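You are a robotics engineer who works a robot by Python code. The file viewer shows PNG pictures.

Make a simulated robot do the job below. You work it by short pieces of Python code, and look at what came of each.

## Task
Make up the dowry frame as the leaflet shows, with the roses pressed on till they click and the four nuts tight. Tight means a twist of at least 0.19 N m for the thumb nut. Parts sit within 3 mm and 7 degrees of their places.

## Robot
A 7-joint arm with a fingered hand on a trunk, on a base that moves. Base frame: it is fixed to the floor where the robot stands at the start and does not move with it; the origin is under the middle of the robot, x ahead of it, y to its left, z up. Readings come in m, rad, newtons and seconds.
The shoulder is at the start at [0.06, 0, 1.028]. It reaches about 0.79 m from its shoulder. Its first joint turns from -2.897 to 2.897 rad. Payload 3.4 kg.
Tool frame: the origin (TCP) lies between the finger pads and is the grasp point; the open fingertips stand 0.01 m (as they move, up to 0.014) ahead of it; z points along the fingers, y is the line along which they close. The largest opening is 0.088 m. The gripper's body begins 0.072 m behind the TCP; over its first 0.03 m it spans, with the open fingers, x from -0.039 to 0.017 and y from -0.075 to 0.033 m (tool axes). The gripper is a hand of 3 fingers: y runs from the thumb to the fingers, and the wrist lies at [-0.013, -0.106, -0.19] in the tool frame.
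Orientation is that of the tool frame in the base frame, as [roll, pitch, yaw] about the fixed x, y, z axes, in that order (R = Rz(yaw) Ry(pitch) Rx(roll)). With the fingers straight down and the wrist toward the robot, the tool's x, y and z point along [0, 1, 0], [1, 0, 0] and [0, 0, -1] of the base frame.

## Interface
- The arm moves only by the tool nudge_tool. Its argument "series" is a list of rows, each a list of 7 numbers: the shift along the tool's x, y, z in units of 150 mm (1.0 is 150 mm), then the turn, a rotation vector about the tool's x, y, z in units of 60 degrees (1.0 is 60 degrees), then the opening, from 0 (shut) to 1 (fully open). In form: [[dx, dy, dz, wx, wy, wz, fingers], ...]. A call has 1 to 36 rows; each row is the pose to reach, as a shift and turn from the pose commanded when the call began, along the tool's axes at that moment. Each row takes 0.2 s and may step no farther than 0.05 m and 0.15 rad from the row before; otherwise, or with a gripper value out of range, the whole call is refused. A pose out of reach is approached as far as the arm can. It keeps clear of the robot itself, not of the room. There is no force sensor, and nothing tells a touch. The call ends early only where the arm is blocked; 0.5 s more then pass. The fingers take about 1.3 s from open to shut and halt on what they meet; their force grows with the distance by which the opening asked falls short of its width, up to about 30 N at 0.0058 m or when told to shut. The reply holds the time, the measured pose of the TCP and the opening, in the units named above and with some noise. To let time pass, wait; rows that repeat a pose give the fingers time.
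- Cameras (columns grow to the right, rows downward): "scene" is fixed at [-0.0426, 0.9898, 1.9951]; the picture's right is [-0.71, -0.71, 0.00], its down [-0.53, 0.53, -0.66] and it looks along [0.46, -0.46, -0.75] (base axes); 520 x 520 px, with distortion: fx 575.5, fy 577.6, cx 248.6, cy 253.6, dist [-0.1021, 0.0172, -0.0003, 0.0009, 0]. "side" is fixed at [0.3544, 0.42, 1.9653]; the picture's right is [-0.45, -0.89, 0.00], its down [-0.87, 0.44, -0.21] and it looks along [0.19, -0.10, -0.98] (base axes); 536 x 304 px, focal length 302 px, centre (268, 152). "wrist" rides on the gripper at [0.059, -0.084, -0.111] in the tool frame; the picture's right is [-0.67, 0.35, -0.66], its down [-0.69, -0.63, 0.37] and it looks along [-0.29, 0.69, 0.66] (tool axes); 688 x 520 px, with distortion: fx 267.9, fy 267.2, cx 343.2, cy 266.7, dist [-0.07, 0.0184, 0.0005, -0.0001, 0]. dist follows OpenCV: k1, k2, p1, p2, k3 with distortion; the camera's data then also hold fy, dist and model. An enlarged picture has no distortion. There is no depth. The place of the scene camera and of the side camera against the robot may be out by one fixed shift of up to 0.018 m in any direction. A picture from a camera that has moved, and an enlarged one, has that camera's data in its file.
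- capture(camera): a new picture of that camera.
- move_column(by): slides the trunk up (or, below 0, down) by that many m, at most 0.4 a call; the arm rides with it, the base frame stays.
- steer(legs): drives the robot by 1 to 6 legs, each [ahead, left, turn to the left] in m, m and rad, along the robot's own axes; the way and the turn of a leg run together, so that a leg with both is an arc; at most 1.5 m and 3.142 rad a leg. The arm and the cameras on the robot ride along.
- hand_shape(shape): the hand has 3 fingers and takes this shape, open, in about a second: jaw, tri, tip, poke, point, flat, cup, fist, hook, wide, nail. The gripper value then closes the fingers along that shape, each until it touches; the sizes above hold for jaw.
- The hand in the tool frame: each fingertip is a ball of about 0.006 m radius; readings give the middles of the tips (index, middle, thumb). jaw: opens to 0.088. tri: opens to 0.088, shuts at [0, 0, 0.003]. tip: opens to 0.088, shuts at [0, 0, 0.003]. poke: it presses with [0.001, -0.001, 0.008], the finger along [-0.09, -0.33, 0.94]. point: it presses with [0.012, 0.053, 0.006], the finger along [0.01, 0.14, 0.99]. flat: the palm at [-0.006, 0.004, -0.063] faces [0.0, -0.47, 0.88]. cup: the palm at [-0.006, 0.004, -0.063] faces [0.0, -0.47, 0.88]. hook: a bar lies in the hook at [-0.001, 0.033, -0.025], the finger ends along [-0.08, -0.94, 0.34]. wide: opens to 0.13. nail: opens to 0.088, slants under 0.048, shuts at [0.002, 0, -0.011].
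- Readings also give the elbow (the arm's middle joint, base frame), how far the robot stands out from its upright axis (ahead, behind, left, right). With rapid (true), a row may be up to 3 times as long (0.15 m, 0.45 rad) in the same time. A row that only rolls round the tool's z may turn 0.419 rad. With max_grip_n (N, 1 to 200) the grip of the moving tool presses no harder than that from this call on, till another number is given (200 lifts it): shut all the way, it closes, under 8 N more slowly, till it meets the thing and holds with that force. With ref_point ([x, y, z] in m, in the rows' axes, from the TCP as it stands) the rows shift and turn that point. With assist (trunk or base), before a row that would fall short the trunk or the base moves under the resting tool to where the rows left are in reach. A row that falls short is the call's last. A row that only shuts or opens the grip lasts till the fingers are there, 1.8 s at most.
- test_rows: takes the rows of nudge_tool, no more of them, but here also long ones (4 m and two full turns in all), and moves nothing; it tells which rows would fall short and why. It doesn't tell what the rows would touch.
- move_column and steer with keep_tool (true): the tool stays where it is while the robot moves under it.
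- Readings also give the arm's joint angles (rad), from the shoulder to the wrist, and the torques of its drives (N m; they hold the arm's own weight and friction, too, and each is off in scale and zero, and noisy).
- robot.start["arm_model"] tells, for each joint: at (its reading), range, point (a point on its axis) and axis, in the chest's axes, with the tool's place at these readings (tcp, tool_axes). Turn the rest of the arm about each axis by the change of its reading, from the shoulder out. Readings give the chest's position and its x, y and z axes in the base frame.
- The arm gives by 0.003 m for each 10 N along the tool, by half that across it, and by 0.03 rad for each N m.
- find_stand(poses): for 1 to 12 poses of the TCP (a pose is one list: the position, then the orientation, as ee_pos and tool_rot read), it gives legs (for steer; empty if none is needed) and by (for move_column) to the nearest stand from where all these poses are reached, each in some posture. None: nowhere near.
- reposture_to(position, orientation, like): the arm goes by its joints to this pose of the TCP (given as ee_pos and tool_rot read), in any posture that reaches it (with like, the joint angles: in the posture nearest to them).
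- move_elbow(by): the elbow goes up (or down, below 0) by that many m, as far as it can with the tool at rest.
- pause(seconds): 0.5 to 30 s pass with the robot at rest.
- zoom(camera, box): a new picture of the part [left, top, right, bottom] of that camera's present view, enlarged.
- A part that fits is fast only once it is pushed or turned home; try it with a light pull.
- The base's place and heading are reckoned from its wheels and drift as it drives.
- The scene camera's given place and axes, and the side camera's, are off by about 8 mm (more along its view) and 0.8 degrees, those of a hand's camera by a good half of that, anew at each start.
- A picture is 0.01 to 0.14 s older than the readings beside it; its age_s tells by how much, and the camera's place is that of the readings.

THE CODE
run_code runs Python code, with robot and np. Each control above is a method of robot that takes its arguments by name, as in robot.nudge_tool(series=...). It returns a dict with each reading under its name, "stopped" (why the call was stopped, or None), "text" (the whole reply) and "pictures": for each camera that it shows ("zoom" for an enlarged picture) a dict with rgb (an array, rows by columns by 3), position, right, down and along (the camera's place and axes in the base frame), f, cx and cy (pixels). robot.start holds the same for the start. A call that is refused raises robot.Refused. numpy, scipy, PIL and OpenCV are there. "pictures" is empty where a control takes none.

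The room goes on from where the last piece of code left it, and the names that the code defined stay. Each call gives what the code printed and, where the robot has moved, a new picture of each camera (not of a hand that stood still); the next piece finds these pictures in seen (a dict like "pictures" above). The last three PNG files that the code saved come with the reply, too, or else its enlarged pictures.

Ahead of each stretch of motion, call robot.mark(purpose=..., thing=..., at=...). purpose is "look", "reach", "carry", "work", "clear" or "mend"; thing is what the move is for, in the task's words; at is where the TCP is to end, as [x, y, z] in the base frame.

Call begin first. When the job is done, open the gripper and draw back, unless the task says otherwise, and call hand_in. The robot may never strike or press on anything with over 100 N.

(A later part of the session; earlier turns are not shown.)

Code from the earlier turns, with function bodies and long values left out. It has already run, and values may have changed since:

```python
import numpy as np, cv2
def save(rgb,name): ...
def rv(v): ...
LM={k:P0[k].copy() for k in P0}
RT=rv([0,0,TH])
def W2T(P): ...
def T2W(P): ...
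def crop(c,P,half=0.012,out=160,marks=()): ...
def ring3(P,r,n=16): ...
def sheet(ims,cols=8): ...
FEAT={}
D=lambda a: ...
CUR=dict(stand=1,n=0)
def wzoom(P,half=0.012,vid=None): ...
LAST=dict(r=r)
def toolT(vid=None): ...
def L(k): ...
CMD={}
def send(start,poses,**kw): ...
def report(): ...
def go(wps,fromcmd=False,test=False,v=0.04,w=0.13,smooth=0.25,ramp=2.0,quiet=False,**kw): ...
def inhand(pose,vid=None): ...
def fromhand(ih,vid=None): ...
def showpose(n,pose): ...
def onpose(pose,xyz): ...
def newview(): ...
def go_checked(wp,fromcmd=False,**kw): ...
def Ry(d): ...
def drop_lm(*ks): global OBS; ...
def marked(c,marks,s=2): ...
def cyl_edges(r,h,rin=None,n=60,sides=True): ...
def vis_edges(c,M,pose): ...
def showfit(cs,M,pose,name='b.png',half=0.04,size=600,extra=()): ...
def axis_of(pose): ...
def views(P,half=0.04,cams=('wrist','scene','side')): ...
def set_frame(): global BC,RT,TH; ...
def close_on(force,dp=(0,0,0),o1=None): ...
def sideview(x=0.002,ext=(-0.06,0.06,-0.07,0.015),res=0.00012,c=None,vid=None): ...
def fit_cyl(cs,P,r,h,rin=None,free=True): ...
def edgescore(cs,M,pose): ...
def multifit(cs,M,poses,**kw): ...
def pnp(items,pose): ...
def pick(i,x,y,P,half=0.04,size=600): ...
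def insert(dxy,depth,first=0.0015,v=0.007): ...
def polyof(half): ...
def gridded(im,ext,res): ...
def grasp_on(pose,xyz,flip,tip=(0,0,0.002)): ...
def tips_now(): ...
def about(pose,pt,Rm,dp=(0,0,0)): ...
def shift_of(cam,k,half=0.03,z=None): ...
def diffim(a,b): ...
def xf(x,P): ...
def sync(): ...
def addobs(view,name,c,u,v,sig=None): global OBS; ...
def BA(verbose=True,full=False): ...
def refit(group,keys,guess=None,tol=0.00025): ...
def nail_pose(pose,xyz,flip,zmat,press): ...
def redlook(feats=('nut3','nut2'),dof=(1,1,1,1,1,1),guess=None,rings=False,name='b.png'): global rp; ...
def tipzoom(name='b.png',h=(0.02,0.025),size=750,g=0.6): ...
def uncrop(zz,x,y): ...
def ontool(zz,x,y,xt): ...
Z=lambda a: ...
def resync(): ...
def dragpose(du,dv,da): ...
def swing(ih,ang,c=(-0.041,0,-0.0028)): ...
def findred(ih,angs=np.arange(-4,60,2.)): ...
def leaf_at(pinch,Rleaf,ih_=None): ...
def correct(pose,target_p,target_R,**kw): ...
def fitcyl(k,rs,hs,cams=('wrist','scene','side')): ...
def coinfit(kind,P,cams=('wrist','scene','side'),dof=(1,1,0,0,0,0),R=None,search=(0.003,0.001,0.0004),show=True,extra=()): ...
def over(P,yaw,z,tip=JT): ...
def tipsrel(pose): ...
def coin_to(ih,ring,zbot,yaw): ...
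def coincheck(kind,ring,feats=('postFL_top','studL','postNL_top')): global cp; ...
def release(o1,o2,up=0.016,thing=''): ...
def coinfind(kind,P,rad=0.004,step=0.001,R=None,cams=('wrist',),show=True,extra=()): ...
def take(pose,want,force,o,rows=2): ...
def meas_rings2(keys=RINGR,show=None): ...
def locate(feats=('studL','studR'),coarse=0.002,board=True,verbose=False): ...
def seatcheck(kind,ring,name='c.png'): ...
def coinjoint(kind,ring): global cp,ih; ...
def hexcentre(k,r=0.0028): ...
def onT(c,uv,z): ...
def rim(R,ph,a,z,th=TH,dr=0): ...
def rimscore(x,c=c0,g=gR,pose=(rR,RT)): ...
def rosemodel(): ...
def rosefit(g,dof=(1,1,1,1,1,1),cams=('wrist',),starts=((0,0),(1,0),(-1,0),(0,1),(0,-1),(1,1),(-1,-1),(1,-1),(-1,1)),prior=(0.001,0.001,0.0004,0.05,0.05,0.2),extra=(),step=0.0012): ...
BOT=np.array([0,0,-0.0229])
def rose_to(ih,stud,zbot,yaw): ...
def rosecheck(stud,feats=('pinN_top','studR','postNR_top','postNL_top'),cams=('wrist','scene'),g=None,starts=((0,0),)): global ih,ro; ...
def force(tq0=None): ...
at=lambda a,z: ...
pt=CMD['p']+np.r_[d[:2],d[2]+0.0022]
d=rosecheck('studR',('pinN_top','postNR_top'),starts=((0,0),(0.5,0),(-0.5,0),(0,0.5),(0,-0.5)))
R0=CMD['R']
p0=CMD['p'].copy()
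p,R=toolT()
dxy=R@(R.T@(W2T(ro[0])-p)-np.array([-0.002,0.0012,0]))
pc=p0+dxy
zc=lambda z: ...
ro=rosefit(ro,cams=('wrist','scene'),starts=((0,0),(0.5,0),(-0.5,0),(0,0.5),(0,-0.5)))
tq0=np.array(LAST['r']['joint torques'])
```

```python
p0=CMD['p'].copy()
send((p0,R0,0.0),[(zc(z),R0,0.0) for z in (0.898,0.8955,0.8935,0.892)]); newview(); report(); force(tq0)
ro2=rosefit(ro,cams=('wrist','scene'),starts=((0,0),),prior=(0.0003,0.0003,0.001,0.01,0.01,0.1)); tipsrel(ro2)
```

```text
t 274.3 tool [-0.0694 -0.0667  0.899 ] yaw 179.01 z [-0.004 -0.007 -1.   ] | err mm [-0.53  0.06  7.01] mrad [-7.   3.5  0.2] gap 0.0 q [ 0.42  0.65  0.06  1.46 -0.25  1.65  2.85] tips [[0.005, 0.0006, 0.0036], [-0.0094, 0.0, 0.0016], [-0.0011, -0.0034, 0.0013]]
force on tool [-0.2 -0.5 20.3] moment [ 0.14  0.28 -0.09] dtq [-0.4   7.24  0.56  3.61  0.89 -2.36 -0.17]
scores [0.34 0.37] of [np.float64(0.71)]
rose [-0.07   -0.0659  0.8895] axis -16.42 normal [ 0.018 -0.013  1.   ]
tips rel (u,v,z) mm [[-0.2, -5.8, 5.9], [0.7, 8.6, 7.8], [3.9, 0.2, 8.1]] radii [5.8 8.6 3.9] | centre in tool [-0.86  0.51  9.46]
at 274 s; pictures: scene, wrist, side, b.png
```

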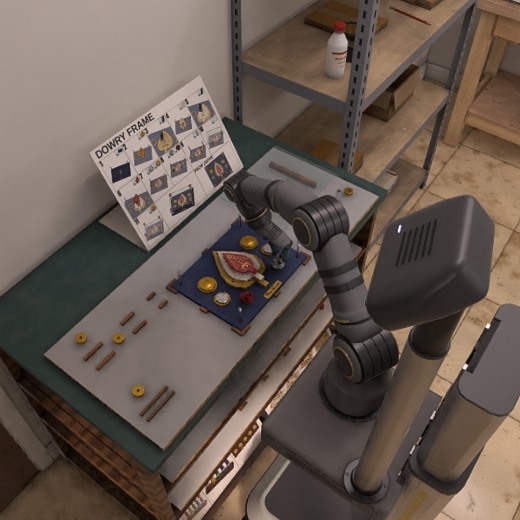

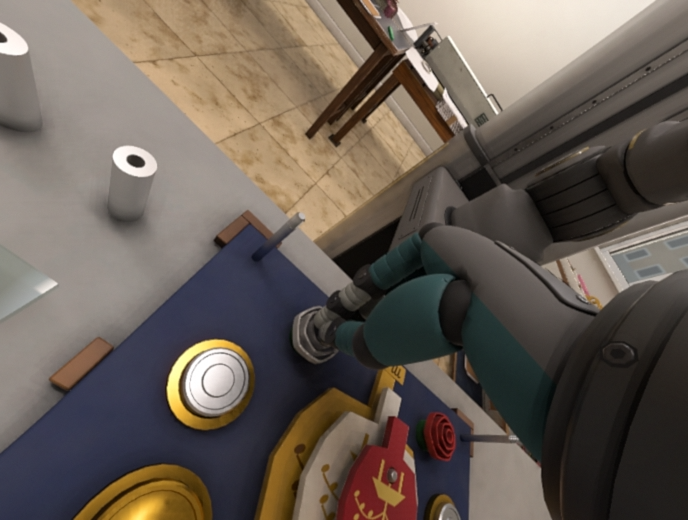

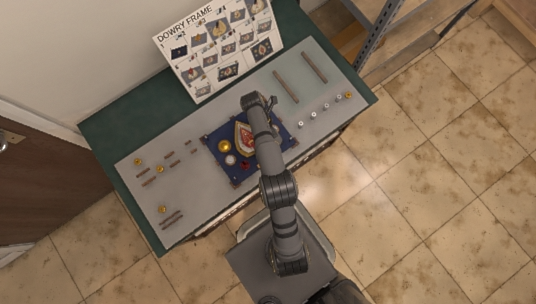

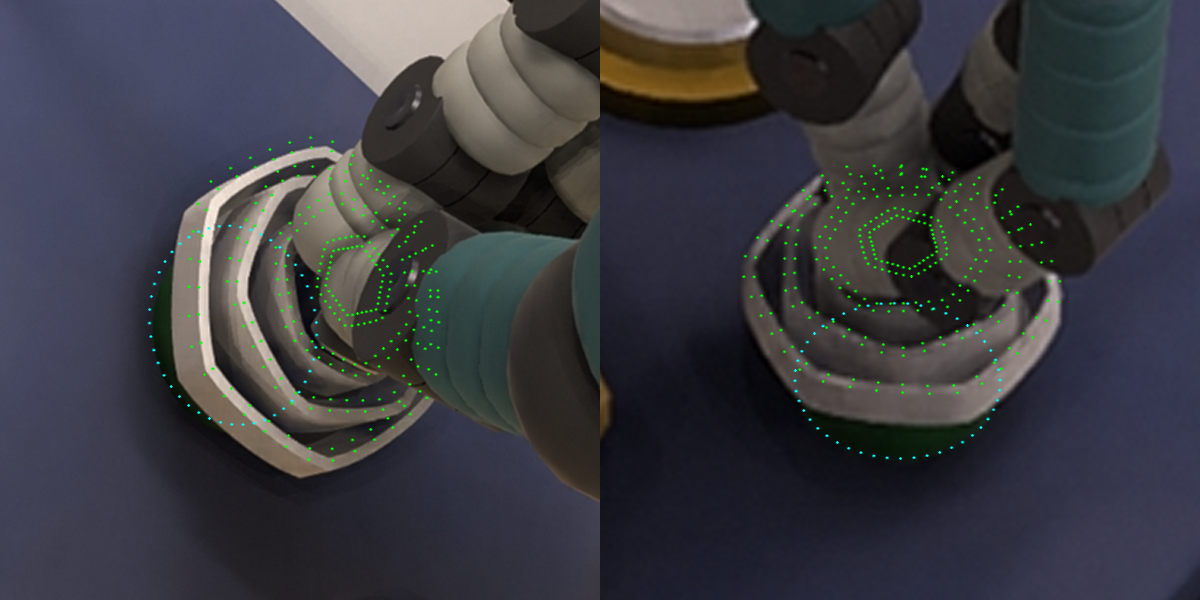

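```python
pg=pc+[-0.0015,0,0]; zg=lambda z:np.r_[pg[:2],z]
robot.mark(purpose='work',thing='silver rose',at=list(T2W(zg(0.889))))
send((CMD['p'].copy(),R0,0.0),[(zc(0.897),R0,0.0),(zc(0.9015),R0,0.0),(zc(0.9015),R0,0.46),(zg(0.893),R0,0.46),(zg(0.885),R0,0.46),(zg(0.885),R0,0.0)],max_grip_n=1.5); newview(); report()
ro=rosefit(ro,cams=('wrist','scene'),starts=((0,0),(0.5,0),(-0.5,0),(0,0.5),(0,-0.5))); tipsrel(ro)
send((CMD['p'].copy(),R0,0.0),[(zg(0.887),R0,0.0),(zg(0.889),R0,0.0)]); newview()
d=rosecheck('studR',('pinN_top','postNR_top'),g=ro,starts=((0,0),(0.5,0),(-0.5,0),(0,0.5),(0,-0.5)))
```

```text
t 277.6 tool [-0.0705 -0.0675  0.8849] yaw 179.19 z [-0.006 -0.002 -1.   ] | err mm [-0.14 -0.72 -0.09] mrad [-1.7  5.5  3.4] gap 0.0283 q [ 0.41  0.67  0.05  1.48 -0.25  1.62  2.85] tips [[0.0051, 0.0206, 0.0041], [-0.0094, 0.0204, 0.0028], [0.0006, -0.0212, 0.0022]]
scores [0.77 0.91] of [np.float64(1.5), np.float64(1.49), np.float64(1.68), np.float64(1.42), np.float64(1.49)]
rose [-0.0706 -0.0656  0.8903] axis -14.76 normal [0.003 0.002 1.   ]
tips rel (u,v,z) mm [[-20.7, -6.8, -9.3], [-20.3, 7.7, -8.1], [21.2, -2.9, -7.7]] radii [21.8 21.7 21.4] | centre in tool [-1.95  0.07 -5.35]
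t 278.5 tool [-0.0696 -0.0679  0.8885] yaw 179.17 z [-0.004 -0.003 -1.   ] | err mm [ 0.84 -1.06 -0.54] mrad [-2.8  3.6  3. ] gap 0.0279 q [ 0.41  0.66  0.05  1.48 -0.25  1.63  2.85] tips [[0.0051, 0.0206, 0.0041], [-0.0094, 0.0204, 0.0028], [0.0006, -0.0212, 0.0022]]
scores [0.85 0.88] of [np.float64(1.4), np.float64(1.73), np.float64(1.4), np.float64(1.4), np.float64(1.73)]
rose [-0.07   -0.0659  0.8895] axis -16.08 normal [-0.    -0.004  1.   ]
tips rel (u,v,z) mm [[-20.2, -6.8, -5.0], [-19.8, 7.7, -3.8], [21.6, -2.9, -3.3]] radii [21.3 21.3 21.8] | centre in tool [-1.95  0.5  -1.03]
base - stud [ 0.19  0.3  -6.17] base above board 0.99
at 278 s; pictures: scene, wrist, side, a.png, b.png
```

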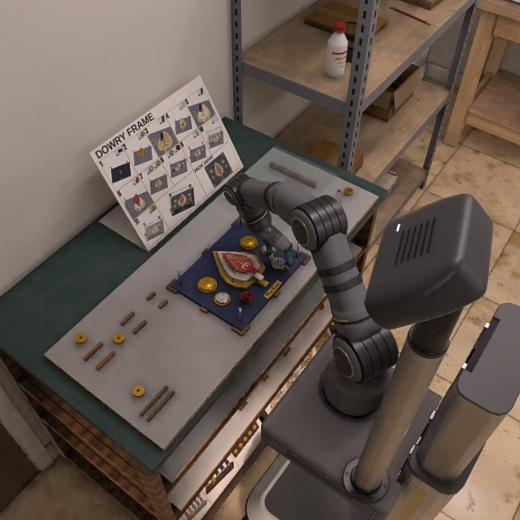

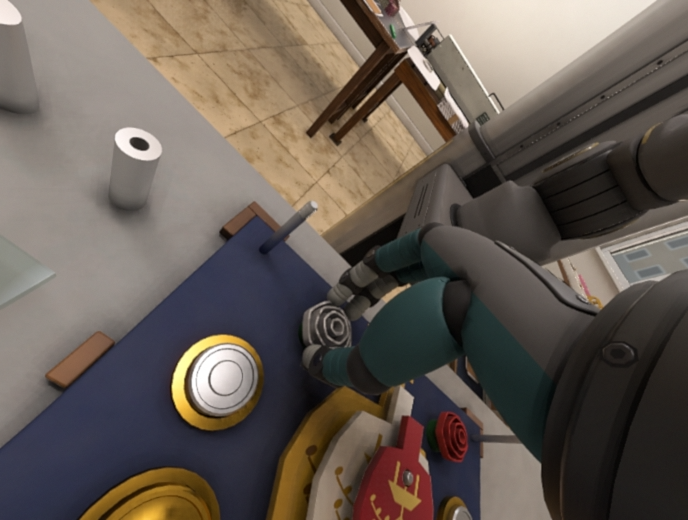

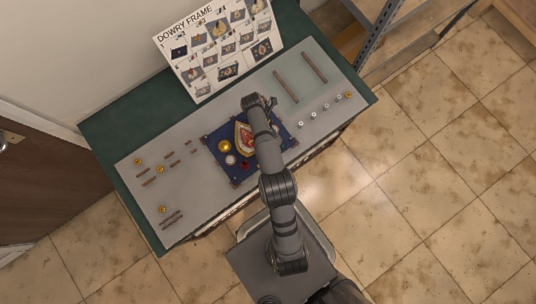

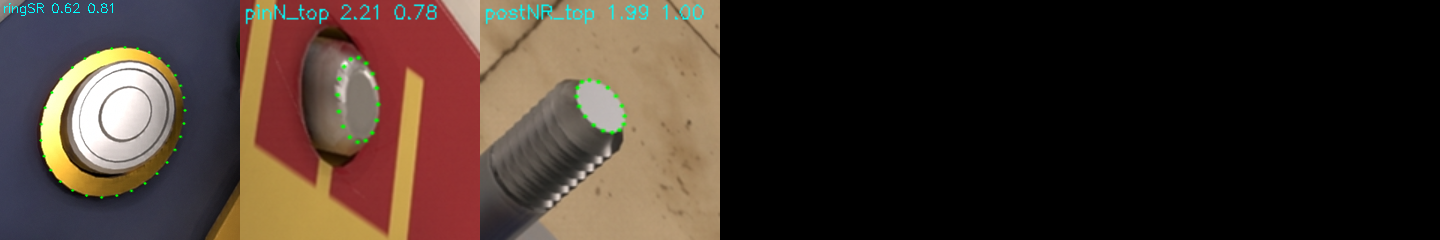

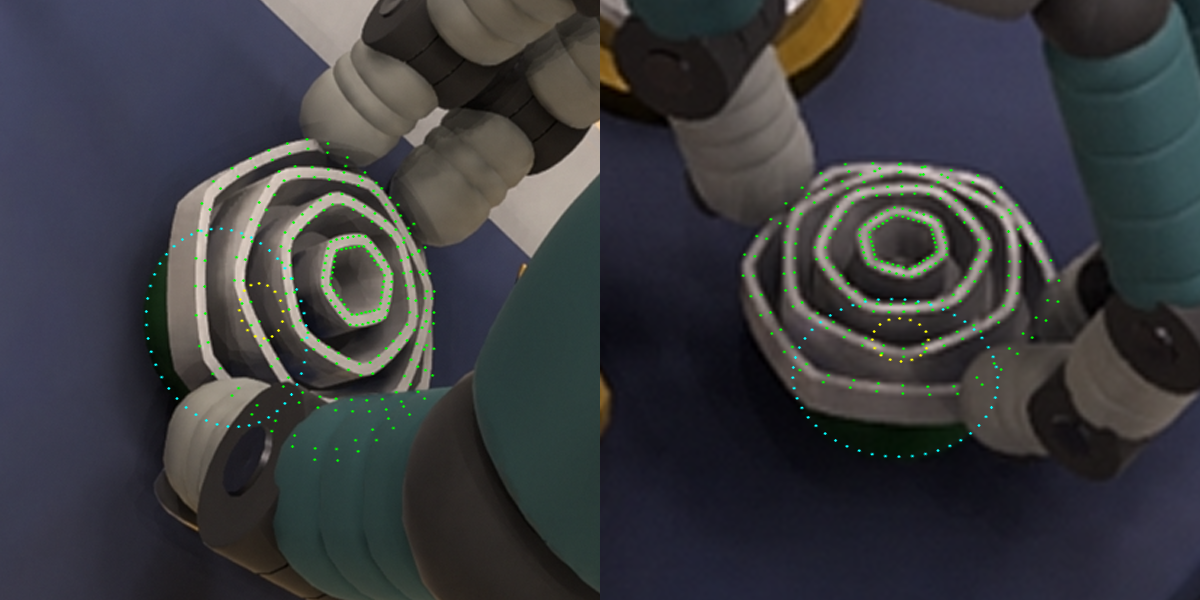

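```python
print({k:(L(k).round(4).tolist(),FEAT[k]) for k in FEAT})
```

```text
{'nut1': ([0.1768, 0.3788, 0.8691], (0.0034, -1)), 'nut2': ([0.1057, 0.3265, 0.8693], (0.0034, -1)), 'nut3': ([-0.023, 0.3967, 0.8693], (0.0034, -1)), 'nut4': ([-0.0757, -0.415, 0.8692], (0.0034, -1)), 'pinF_top': ([0.0179, -0.0, 0.9008], (0.002, 1)), 'pinN_top': ([-0.0221, 0.0, 0.9008], (0.002, 1)), 'postFL_top': ([0.092, 0.122, 0.9189], (0.002, 1)), 'postFR_top': ([0.092, -0.1219, 0.9189], (0.002, 1)), 'postNL_top': ([-0.0919, 0.1218, 0.9188], (0.002, 1)), 'postNR_top': ([-0.092, -0.1219, 0.9189], (0.002, 1)), 'studR': ([-0.0702, -0.0661, 0.8728], (0.002, 1)), 't1': ([-0.0659, -0.1895, 0.8961], (0.0034, -1)), 't2': ([-0.0662, -0.2494, 0.8961], (0.0034, -1)), 't3': ([-0.0665, -0.3093, 0.8961], (0.0034, -1)), 't4': ([-0.0668, -0.3692, 0.8961], (0.0034, -1))}
at 278 s; pictures: none, as the robot has not moved
```

```python
HT=0.0395
MT=cyl_edges(0.008,HT,0.0034)
def tubefit(g,cams=('wrist','scene','side'),dof=(1,1,1,1,1,1),prior=(0.001,0.001,0.0006,0.05,0.05,0.0001),starts=((0,0),),step=0.0008,extra=(),name='b.png',search=(0.0012,0.0006,0.0003)):
    c0=g[0]+g[1]@[0,0,-HT/2]
    cs=[c for c in views(c0,0.03,cams) if c is not None]
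    f=multifit(cs,MT,[(g[0]+RT@[a*step,b*step,0],g[1]) for a,b in starts],search=search,dof=dof,prior=list(prior)); showpose('tube',f)
    if name: save(sheet([crop(c,c0,0.034,600,[(f[0]+vis_edges(c,MT,f)[0][::2]@f[1].T,(0,255,0))]+list(extra)) for c in cs],len(cs)),name)
    return f
TU={}
for k in('t4','t3','t2','t1'):
    TU[k]=tubefit((LM[k].copy(),RT.copy()),dof=(1,1,1,0,0,0),name={'t1':'b.png','t2':'a.png'}.get(k))
q=np.array(LAST['r']['joint angles']); print(LAST['r'].keys())
```

```text
scores [0.6  0.77] of [np.float64(1.37)]
tube [-0.0668 -0.3692  0.896 ] axis 0.0 normal [0. 0. 1.]
scores [0.08 0.74] of [np.float64(0.82)]
tube [-0.0664 -0.3093  0.8958] axis 0.0 normal [0. 0. 1.]
scores [0.13 0.75] of [np.float64(0.88)]
tube [-0.0661 -0.2494  0.896 ] axis 0.0 normal [0. 0. 1.]
scores [0.78 0.08 0.76] of [np.float64(1.62)]
tube [-0.0659 -0.1895  0.8959] axis 0.0 normal [0. 0. 1.]
dict_keys(['stopped', 'text', 't', 'ee_pos', 'tool_rot', 'finger_gap', 'shape', 'fingertips', 'joint angles', 'joint torques', 'elbow', "joints allow a turn about the tool's z of", 'trunk travel left (down, up)', 'robot x, y, heading', 'stands out', 'chest position', 'chest axes', 'pictures'])
at 278 s; pictures: a.png, b.png
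```

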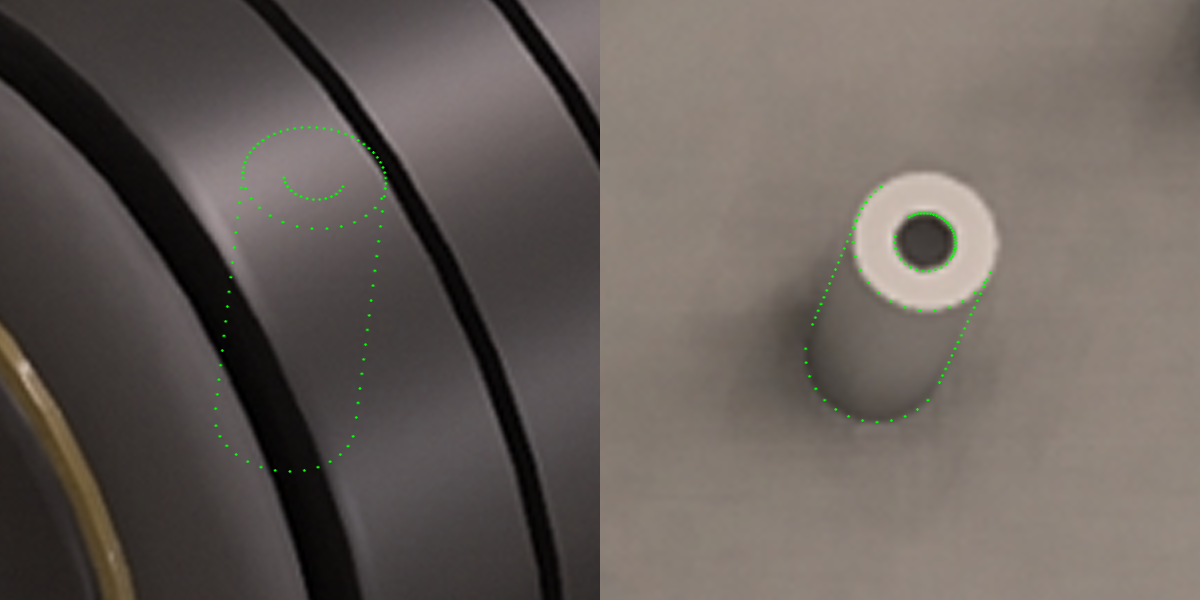

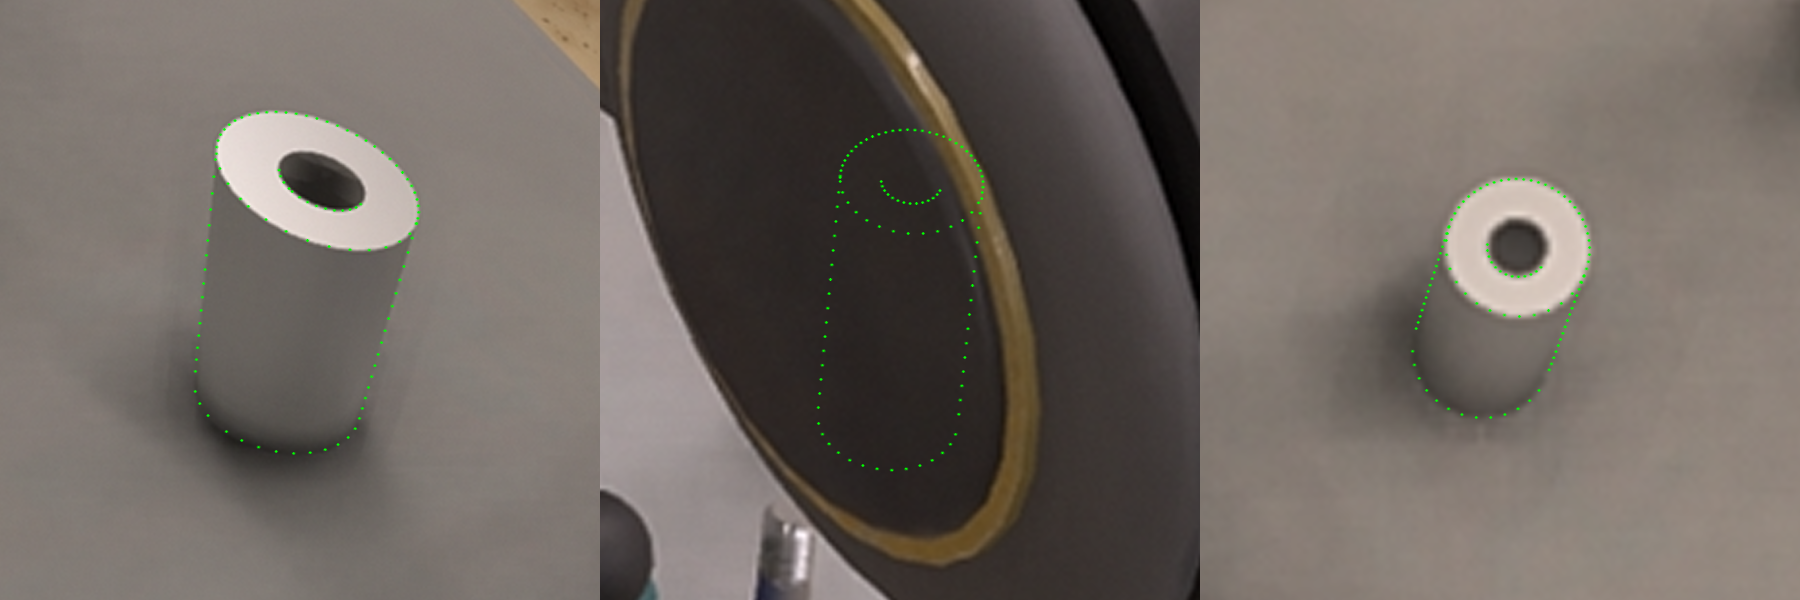

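```python
drop_lm('studR')
WANT=np.array([-0.0018,0.0003,-0.006])
def tube_grip(k,yaw): R=D(yaw); return W2T(TU[k][0])-R@WANT,R
release(0.42,0.45,0.016,'silver rose')
pg,Rg=tube_grip('t1',-135)
robot.mark(purpose='reach',thing='tube',at=list(T2W(pg)))
go_checked([(np.r_[CMD['p'][:2],0.935],D(-175),0.42),(np.r_[pg[:2]+[0,0.012],0.937],D(-140),0.38),(pg+[0,0,0.012],Rg,0.36)],fromcmd=True,quiet=True)
def tubehover(k,feats):
    locate(feats); TU[k]=tubefit(TU[k],dof=(1,1,0,0,0,0),cams=('wrist','side')); tipsrel(TU[k])
tubehover('t1',('t1','t2','t3','t4','postNR_top','postFR_top'))
```

```text
t 282.6 tool [-0.0641 -0.1913  0.9011] yaw -135.25 z [ 0.004 -0.002 -1.   ] | err mm [ 0.34 -0.73 -0.73] mrad [-1.5 -4.1 -4.4] gap 0.0313 q [ 0.55  0.6   0.05  1.52 -0.68  1.3   2.13] tips [[0.0045, 0.0216, 0.0044], [-0.009, 0.0222, 0.0031], [-0.0003, -0.0231, 0.0037]]
scores [0.71 0.61] of [np.float64(1.32)]
tube [-0.0661 -0.1895  0.8959] axis -0.0 normal [0. 0. 1.]
tips rel (u,v,z) mm [[-10.2, -20.2, 0.9], [-20.1, -11.1, 2.1], [18.2, 14.7, 1.6]] radii [22.6 22.9 23.4] | centre in tool [-2.72  0.14  5.27]
at 283 s; pictures: scene, wrist, side, a.png, b.png
```

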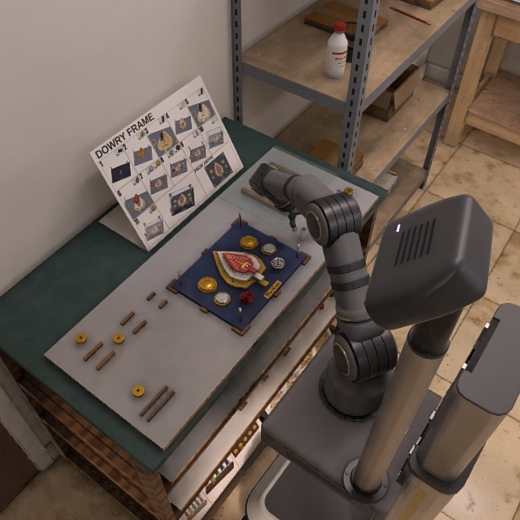

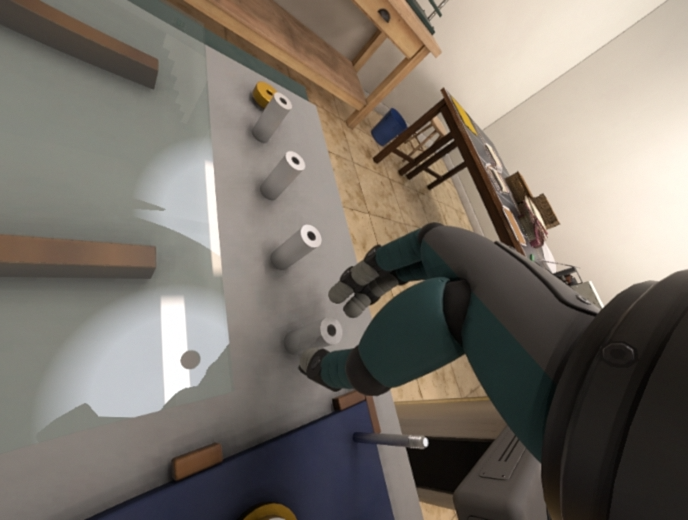

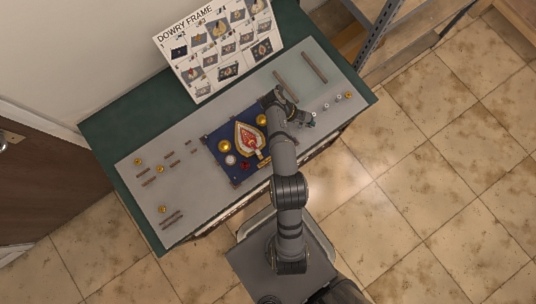

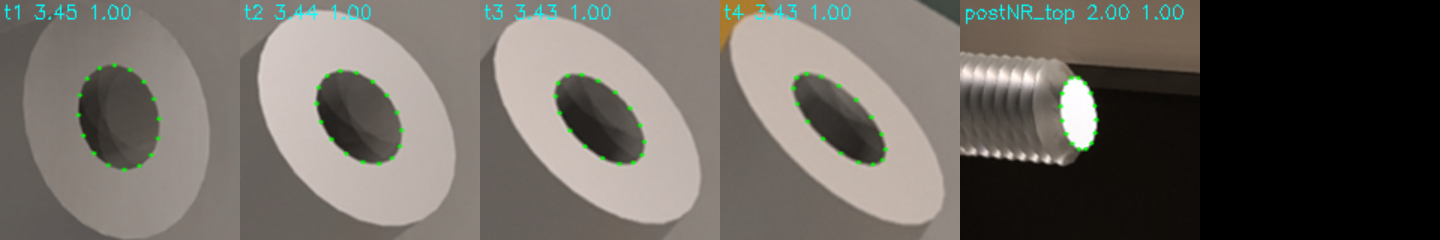

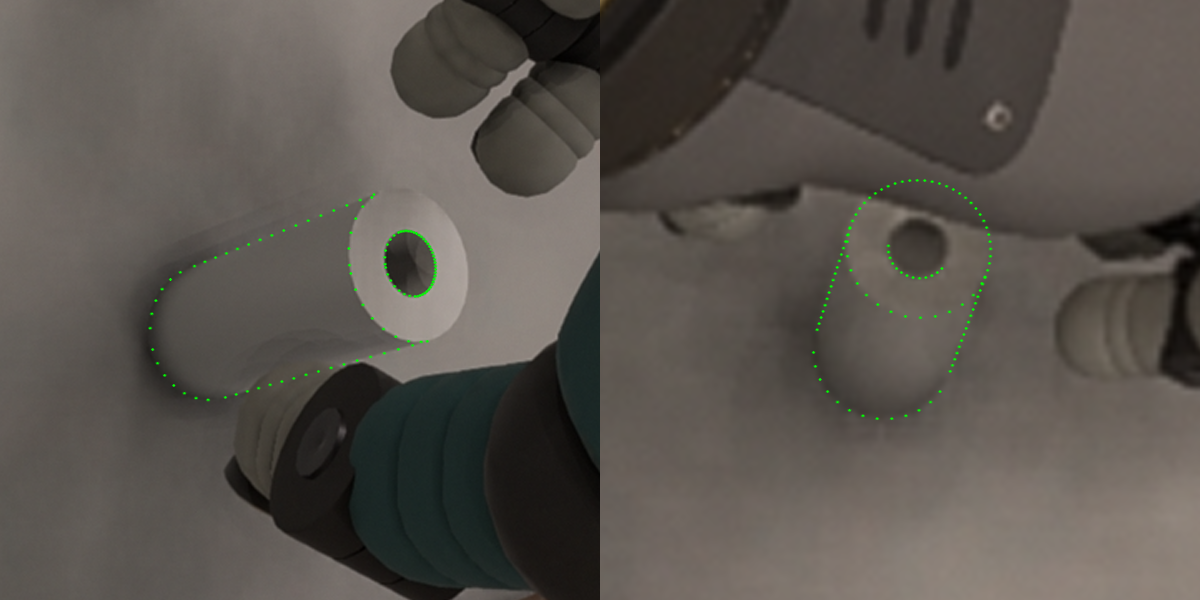

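```python
ZG1=[wzoom(LM[k],0.03) for k in('gh_NL','gh_NR')]; VG1=CUR['vid']
drop_lm('t1'); take(TU['t1'],WANT,4,0.34,rows=2); locate(('t2','t3','t4','postNR_top'))
tb=tubefit(TU['t1'],cams=('wrist','side'),prior=(0.002,0.002,0.0003,0.06,0.06,0.0001),starts=((0,0),(1,0),(-1,0),(0,1),(0,-1))); tipsrel(tb); ih=inhand(tb)
```

```text
move [ -0.5   0.7 -11.3]
t 284.7 tool [-0.065  -0.1908  0.8907] yaw -135.26 z [ 0.003 -0.003 -1.   ] | err mm [-0.07 -1.    0.11] mrad [-2.6 -3.  -4.6] gap 0.0056 q [ 0.55  0.62  0.05  1.53 -0.68  1.27  2.15] tips [[0.0062, 0.0081, 0.0045], [-0.0082, 0.0101, 0.0039], [-0.0003, -0.0131, 0.0032]]
scores [0.68 0.42] of [np.float64(1.1), np.float64(1.1), np.float64(1.1), np.float64(1.1), np.float64(1.1)]
tube [-0.0661 -0.1886  0.896 ] axis -0.01 normal [-0.002  0.005  1.   ]
tips rel (u,v,z) mm [[-0.2, -12.3, -9.8], [-11.8, -3.5, -9.3], [10.3, 7.2, -8.5]] radii [12.3 12.3 12.6] | centre in tool [-2.37 -0.71 -5.33]
at 285 s; pictures: scene, wrist, side, a.png, b.png
```

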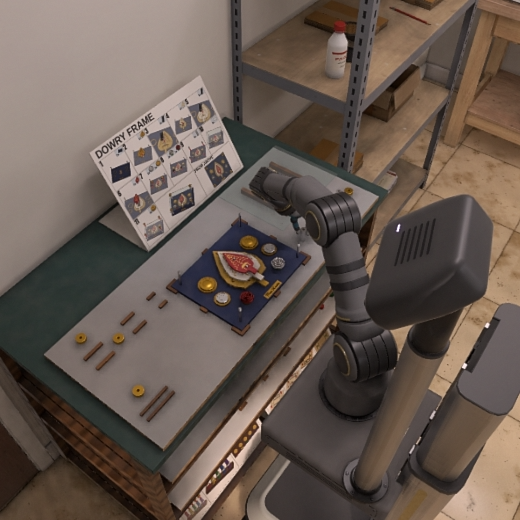

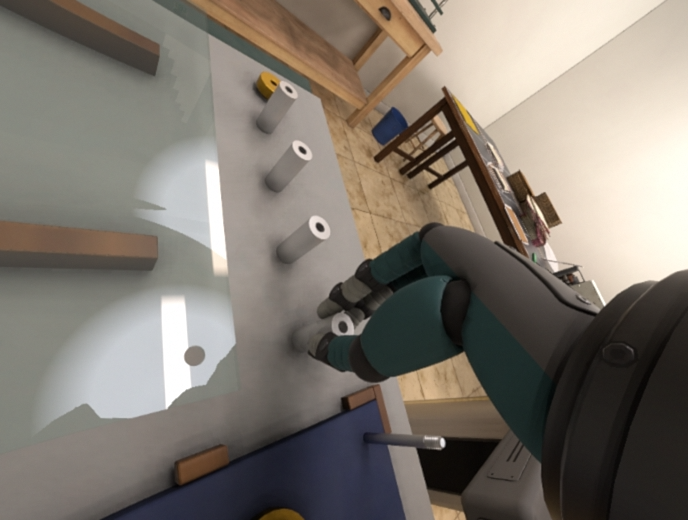

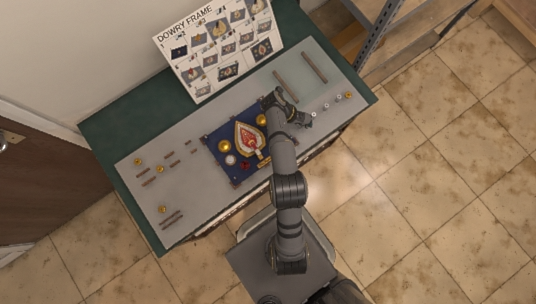

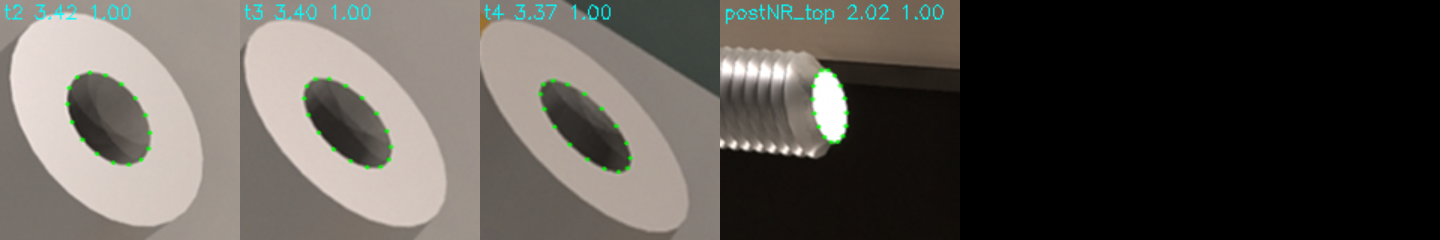

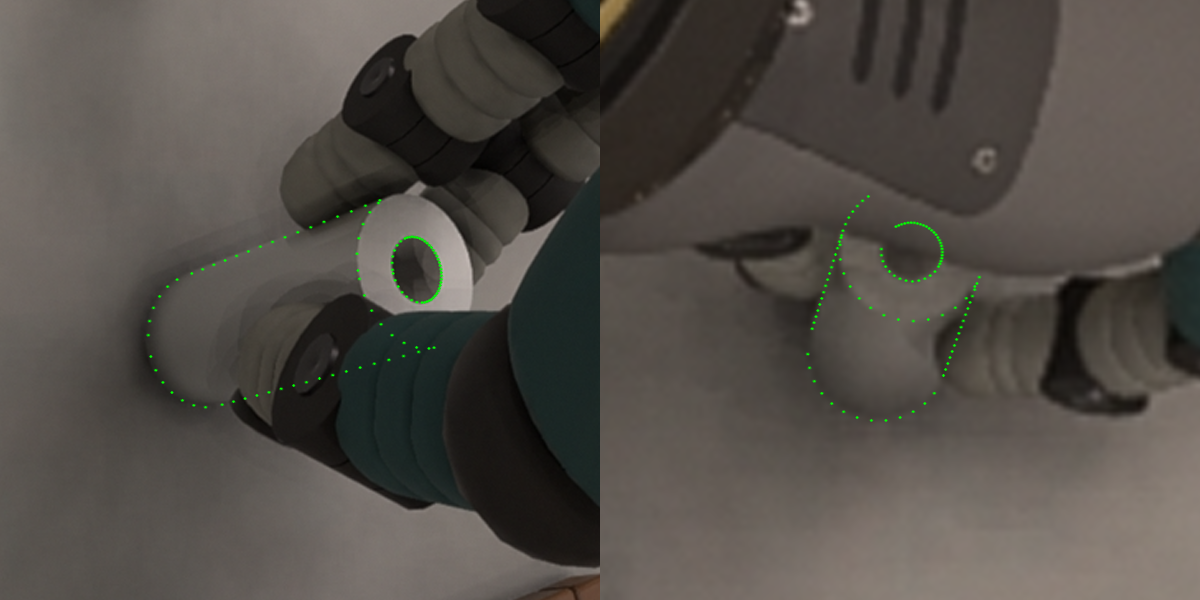

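```python
TB=np.array([0,0,-HT])
def tube_to(ih,post,zbot,yaw):
    R=D(yaw); ax=R@ih[1][:,2]; c=np.cross(ax,[0,0,1]); R=rv(c)@R
    return np.r_[L(post)[:2],zbot]-R@(ih[0]+ih[1]@TB),R
def tubecheck(post,feats,cams=('wrist','scene','side'),g=None,starts=((0,0),(1,0),(-1,0),(0,1),(0,-1))):
    global tb,ih
    locate(feats); tb=tubefit(g or fromhand(ih),cams=cams,prior=(0.001,0.001,0.0004,0.04,0.04,0.0001),starts=starts,extra=[(ring3(LM[post],0.002,16),(255,255,0)),(ring3(LM[post]-[0,0,0.02],0.003,16),(255,255,0))]); tipsrel(tb)
    d=onpose(tb,TB)-L(post); print('bottom - post top',(d*1000).round(2),'top - post',((W2T(tb[0])-L(post))*1000).round(2)); ih=inhand(tb); return d
pt,Rt=tube_to(ih,'postNL_top',0.9225,-90)
robot.mark(purpose='carry',thing='tube',at=list(T2W(pt-[0,0,0.055])))
go_checked([(CMD['p']+[0,0,0.055],CMD['R'],None),(np.r_[-0.062,-0.14,0.972],D(-128),None),(pt+[0.003,-0.025,0.014],Rt,None),(pt,Rt,None)],fromcmd=True,quiet=True)
d=tubecheck('postNL_top',('pinN_top','pinF_top','postNR_top','postFR_top','postFL_top'))
```

```text
t 287.5 tool [-0.0914  0.1222  0.9553] yaw -90.21 z [-0.004 -0.001 -1.   ] | err mm [-1.83  1.04 -1.37] mrad [-3.5  3.1 -3.6] gap 0.0061 q [ 0.06  0.    0.42  2.16 -0.62  1.3   2.19] tips [[0.0043, 0.0071, 0.0038], [-0.009, 0.0088, 0.0032], [-0.0003, -0.0131, 0.0032]]
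scores [0.7  0.86 0.14] of [np.float64(1.7), np.float64(1.7), np.float64(1.7), np.float64(1.7), np.float64(1.7)]
tube [-0.0936  0.123   0.961 ] axis 45.07 normal [ 0.031 -0.011  0.999]
tips rel (u,v,z) mm [[6.4, -7.9, -9.5], [-6.9, -9.6, -8.9], [1.9, 12.3, -8.9]] radii [10.2 11.8 12.4] | centre in tool [-2.18 -0.8  -5.69]
bottom - post top [-2.84  1.62  2.67] top - post [-1.63  1.17 42.15]
at 288 s; pictures: scene, wrist, side, a.png, b.png
```

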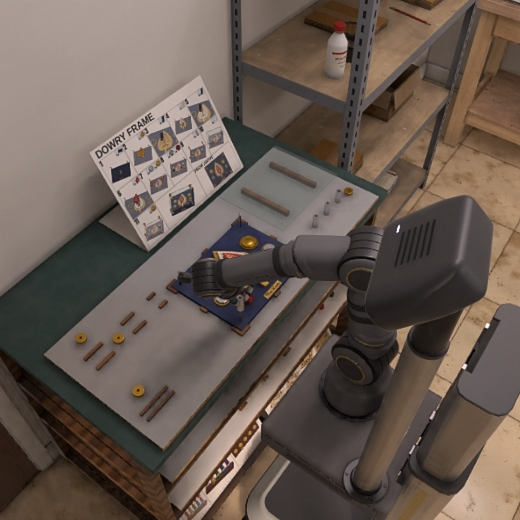

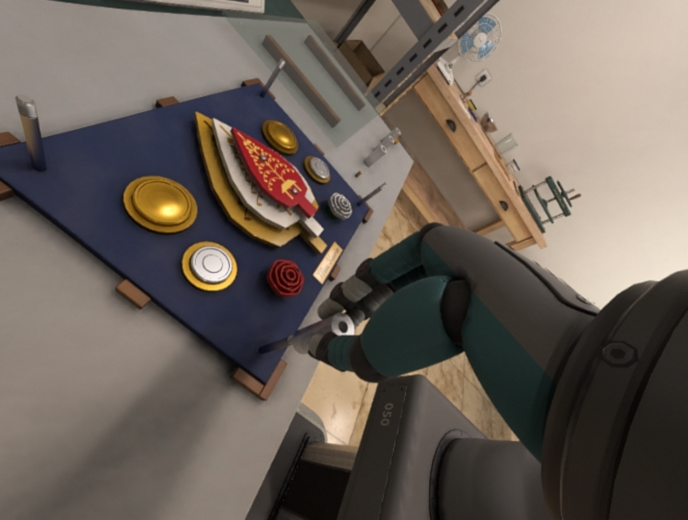

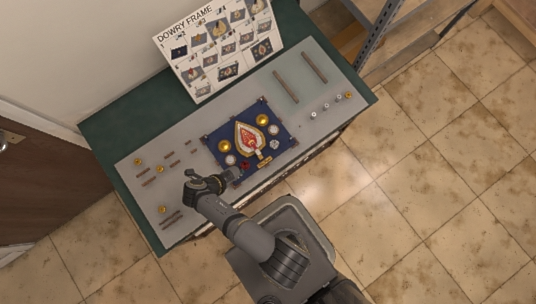

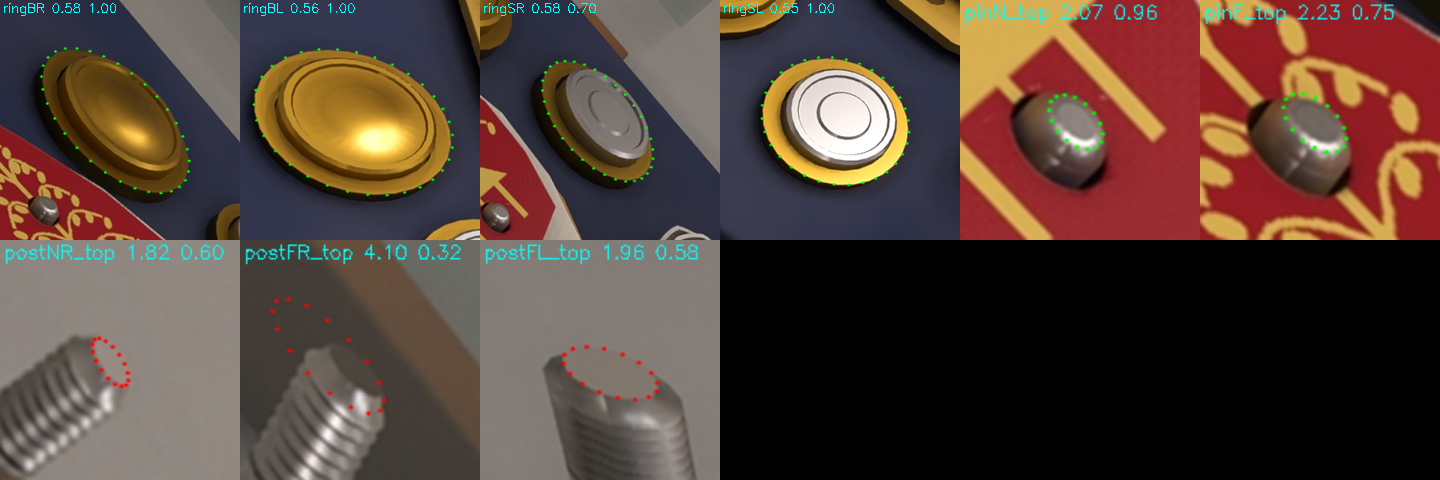

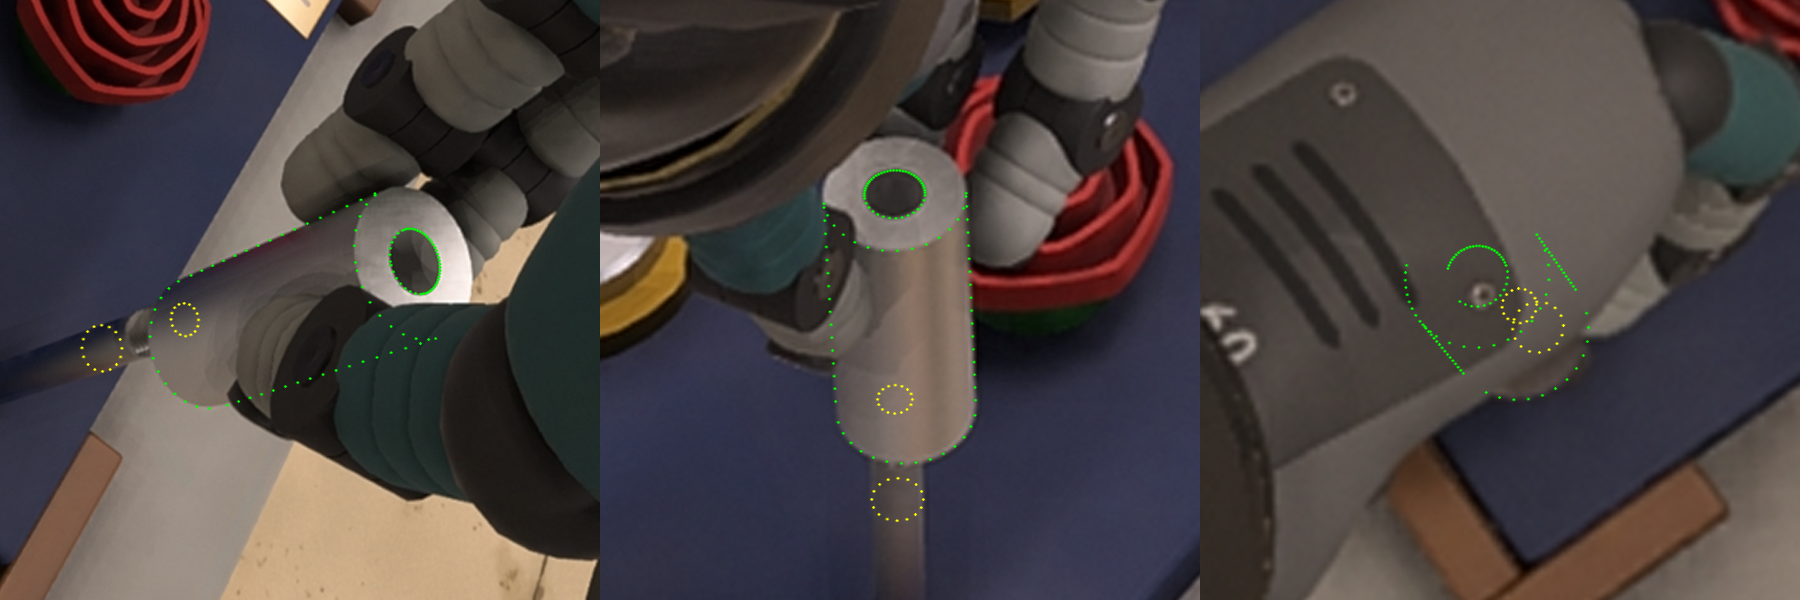

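```python
def tube_right(post,gap=0.0015,k=1.0):
    Rc=RT.T@tb[1]; Rn=rv(np.cross(Rc[:,2],[0,0,1]))@Rc; tp=L(post)+[0,0,HT+gap]; cur=W2T(tb[0]); tp[:2]=cur[:2]+k*(tp[:2]-cur[:2])
    return correct(tb,tp,Rn)
tube_right('postNL_top')
d=tubecheck('postNL_top',('pinN_top','pinF_top','postFL_top'),cams=('wrist','scene'))
```

```text
t 288.3 tool [-0.0887  0.1215  0.9545] yaw -90.26 z [ 0.027 -0.009 -1.   ] | err mm [-0.89  1.6  -1.11] mrad [-0.7  3.  -4.4] gap 0.0061 q [ 0.06 -0.    0.43  2.17 -0.65  1.28  2.23] tips [[0.0043, 0.0071, 0.0038], [-0.009, 0.0088, 0.0032], [-0.0003, -0.0131, 0.0032]]
scores [0.7  0.73] of [np.float64(1.43), np.float64(1.43), np.float64(1.43), np.float64(1.43), np.float64(1.43)]
tube [-0.0911  0.1223  0.9599] axis 45.02 normal [ 0.001 -0.002  1.   ]
tips rel (u,v,z) mm [[6.8, -7.9, -9.0], [-6.5, -9.5, -8.8], [2.3, 12.4, -8.7]] radii [10.4 11.5 12.6] | centre in tool [-2.3  -0.65 -5.47]
bottom - post top [0.81 0.45 1.53] top - post [ 0.84  0.39 41.03]
at 288 s; pictures: scene, wrist, side, a.png, b.png
```

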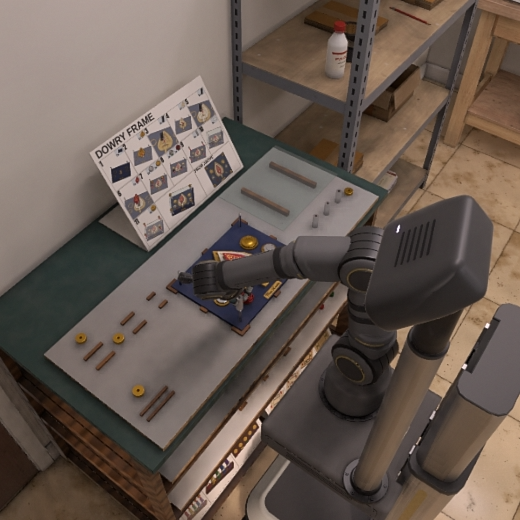

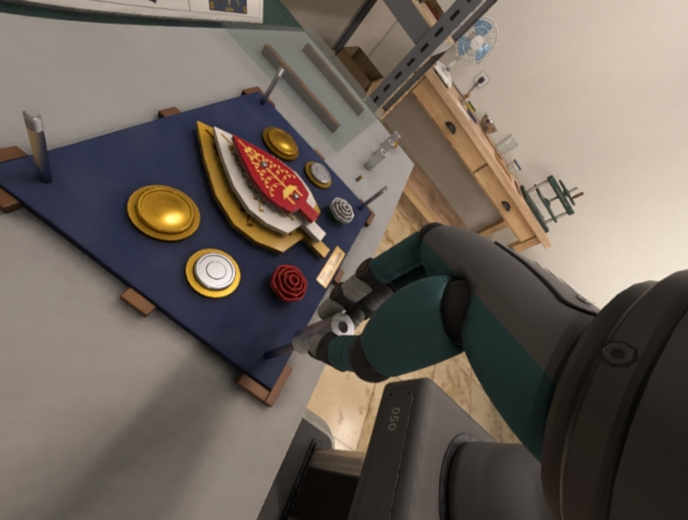

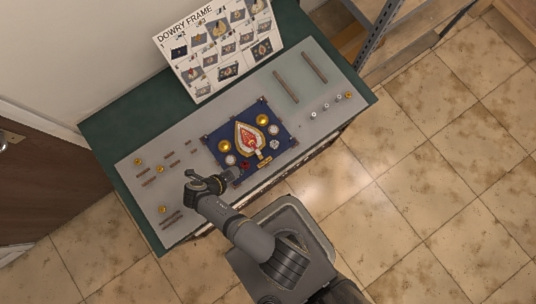

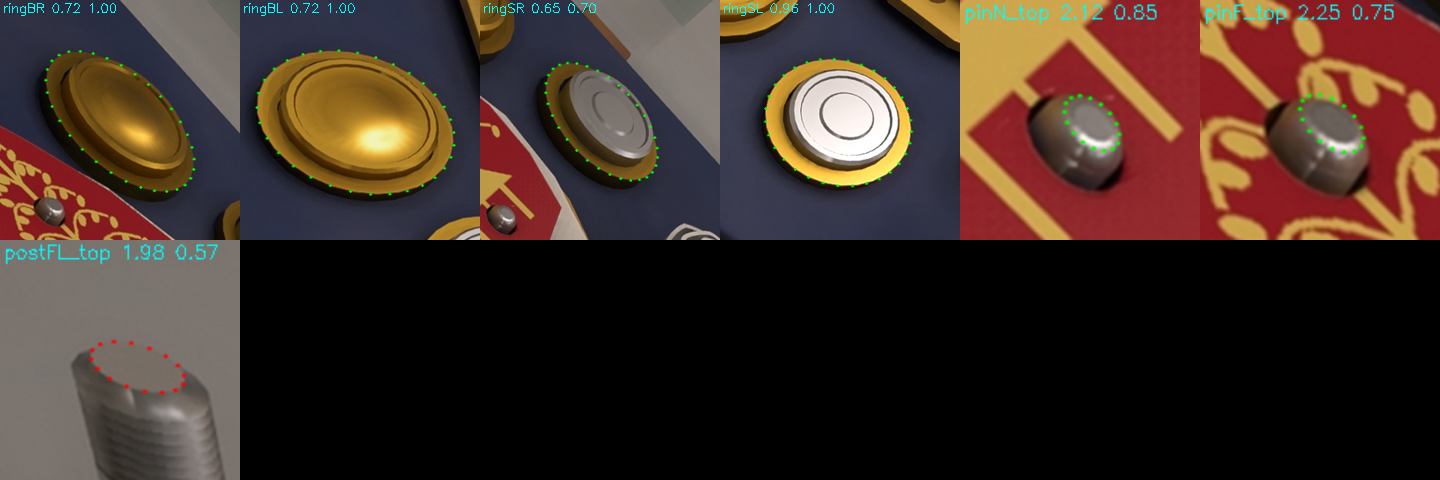

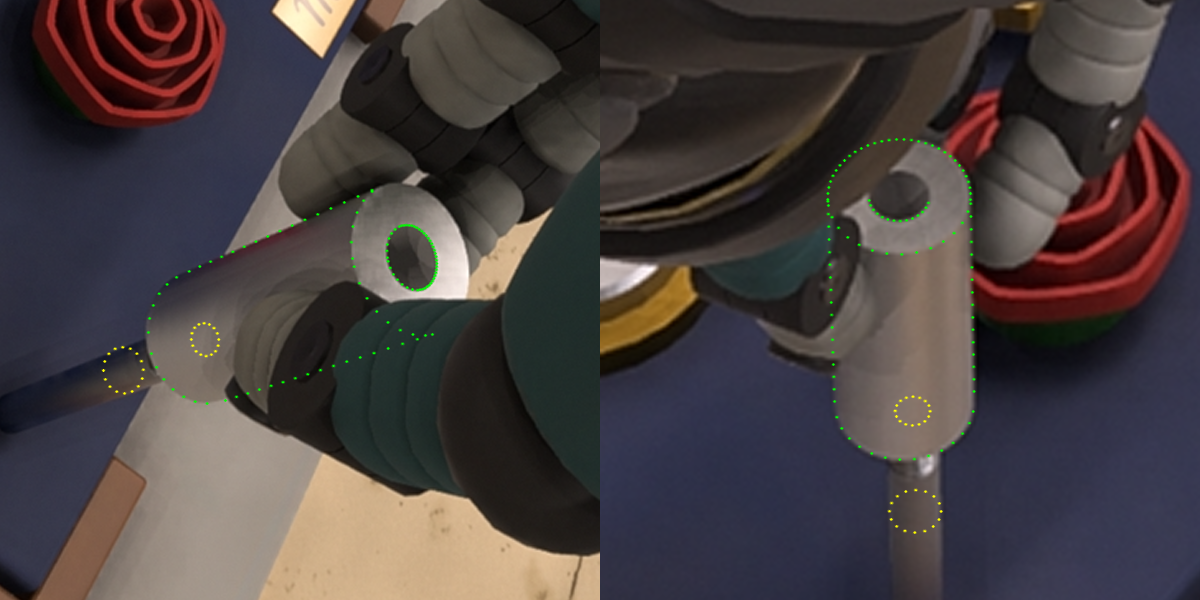

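```python
tq0=np.array(LAST['r']['joint torques'])
insert([-0.0005,-0.0003],0.009,first=0.0007,v=0.005)
d=tubecheck('postNL_top',('pinN_top','pinF_top','postFL_top'),cams=('wrist','scene')); force(tq0)
```

```text
t 289.3 tool [-0.0889  0.1195  0.9457] yaw -90.19 z [ 0.027 -0.01  -1.   ] | err mm [-0.63 -0.16 -0.85] mrad [-2.   2.5 -3.2] gap 0.0061 q [ 0.06  0.01  0.42  2.19 -0.66  1.26  2.25] tips [[0.0043, 0.0071, 0.0038], [-0.009, 0.0088, 0.0032], [-0.0003, -0.0131, 0.0032]]
scores [0.73 0.71] of [np.float64(1.44), np.float64(1.44), np.float64(1.44), np.float64(1.42), np.float64(1.44)]
tube [-0.0911  0.1199  0.9513] axis 45.07 normal [ 0.02  -0.04   0.999]
tips rel (u,v,z) mm [[6.6, -7.6, -9.1], [-6.7, -9.2, -8.9], [2.0, 12.6, -8.9]] radii [10.  11.4 12.8] | centre in tool [-2.06 -0.36 -5.6 ]
bottom - post top [ 0.02 -0.37 -7.02] top - post [ 0.81 -1.95 32.44]
force on tool [-1.8  0.3  2. ] moment [ 0.17 -0.27  0.16] dtq [ 0.26  0.81 -0.24  0.2  -0.03 -0.02  0.  ]
at 289 s; pictures: scene, wrist, side, a.png, b.png
```

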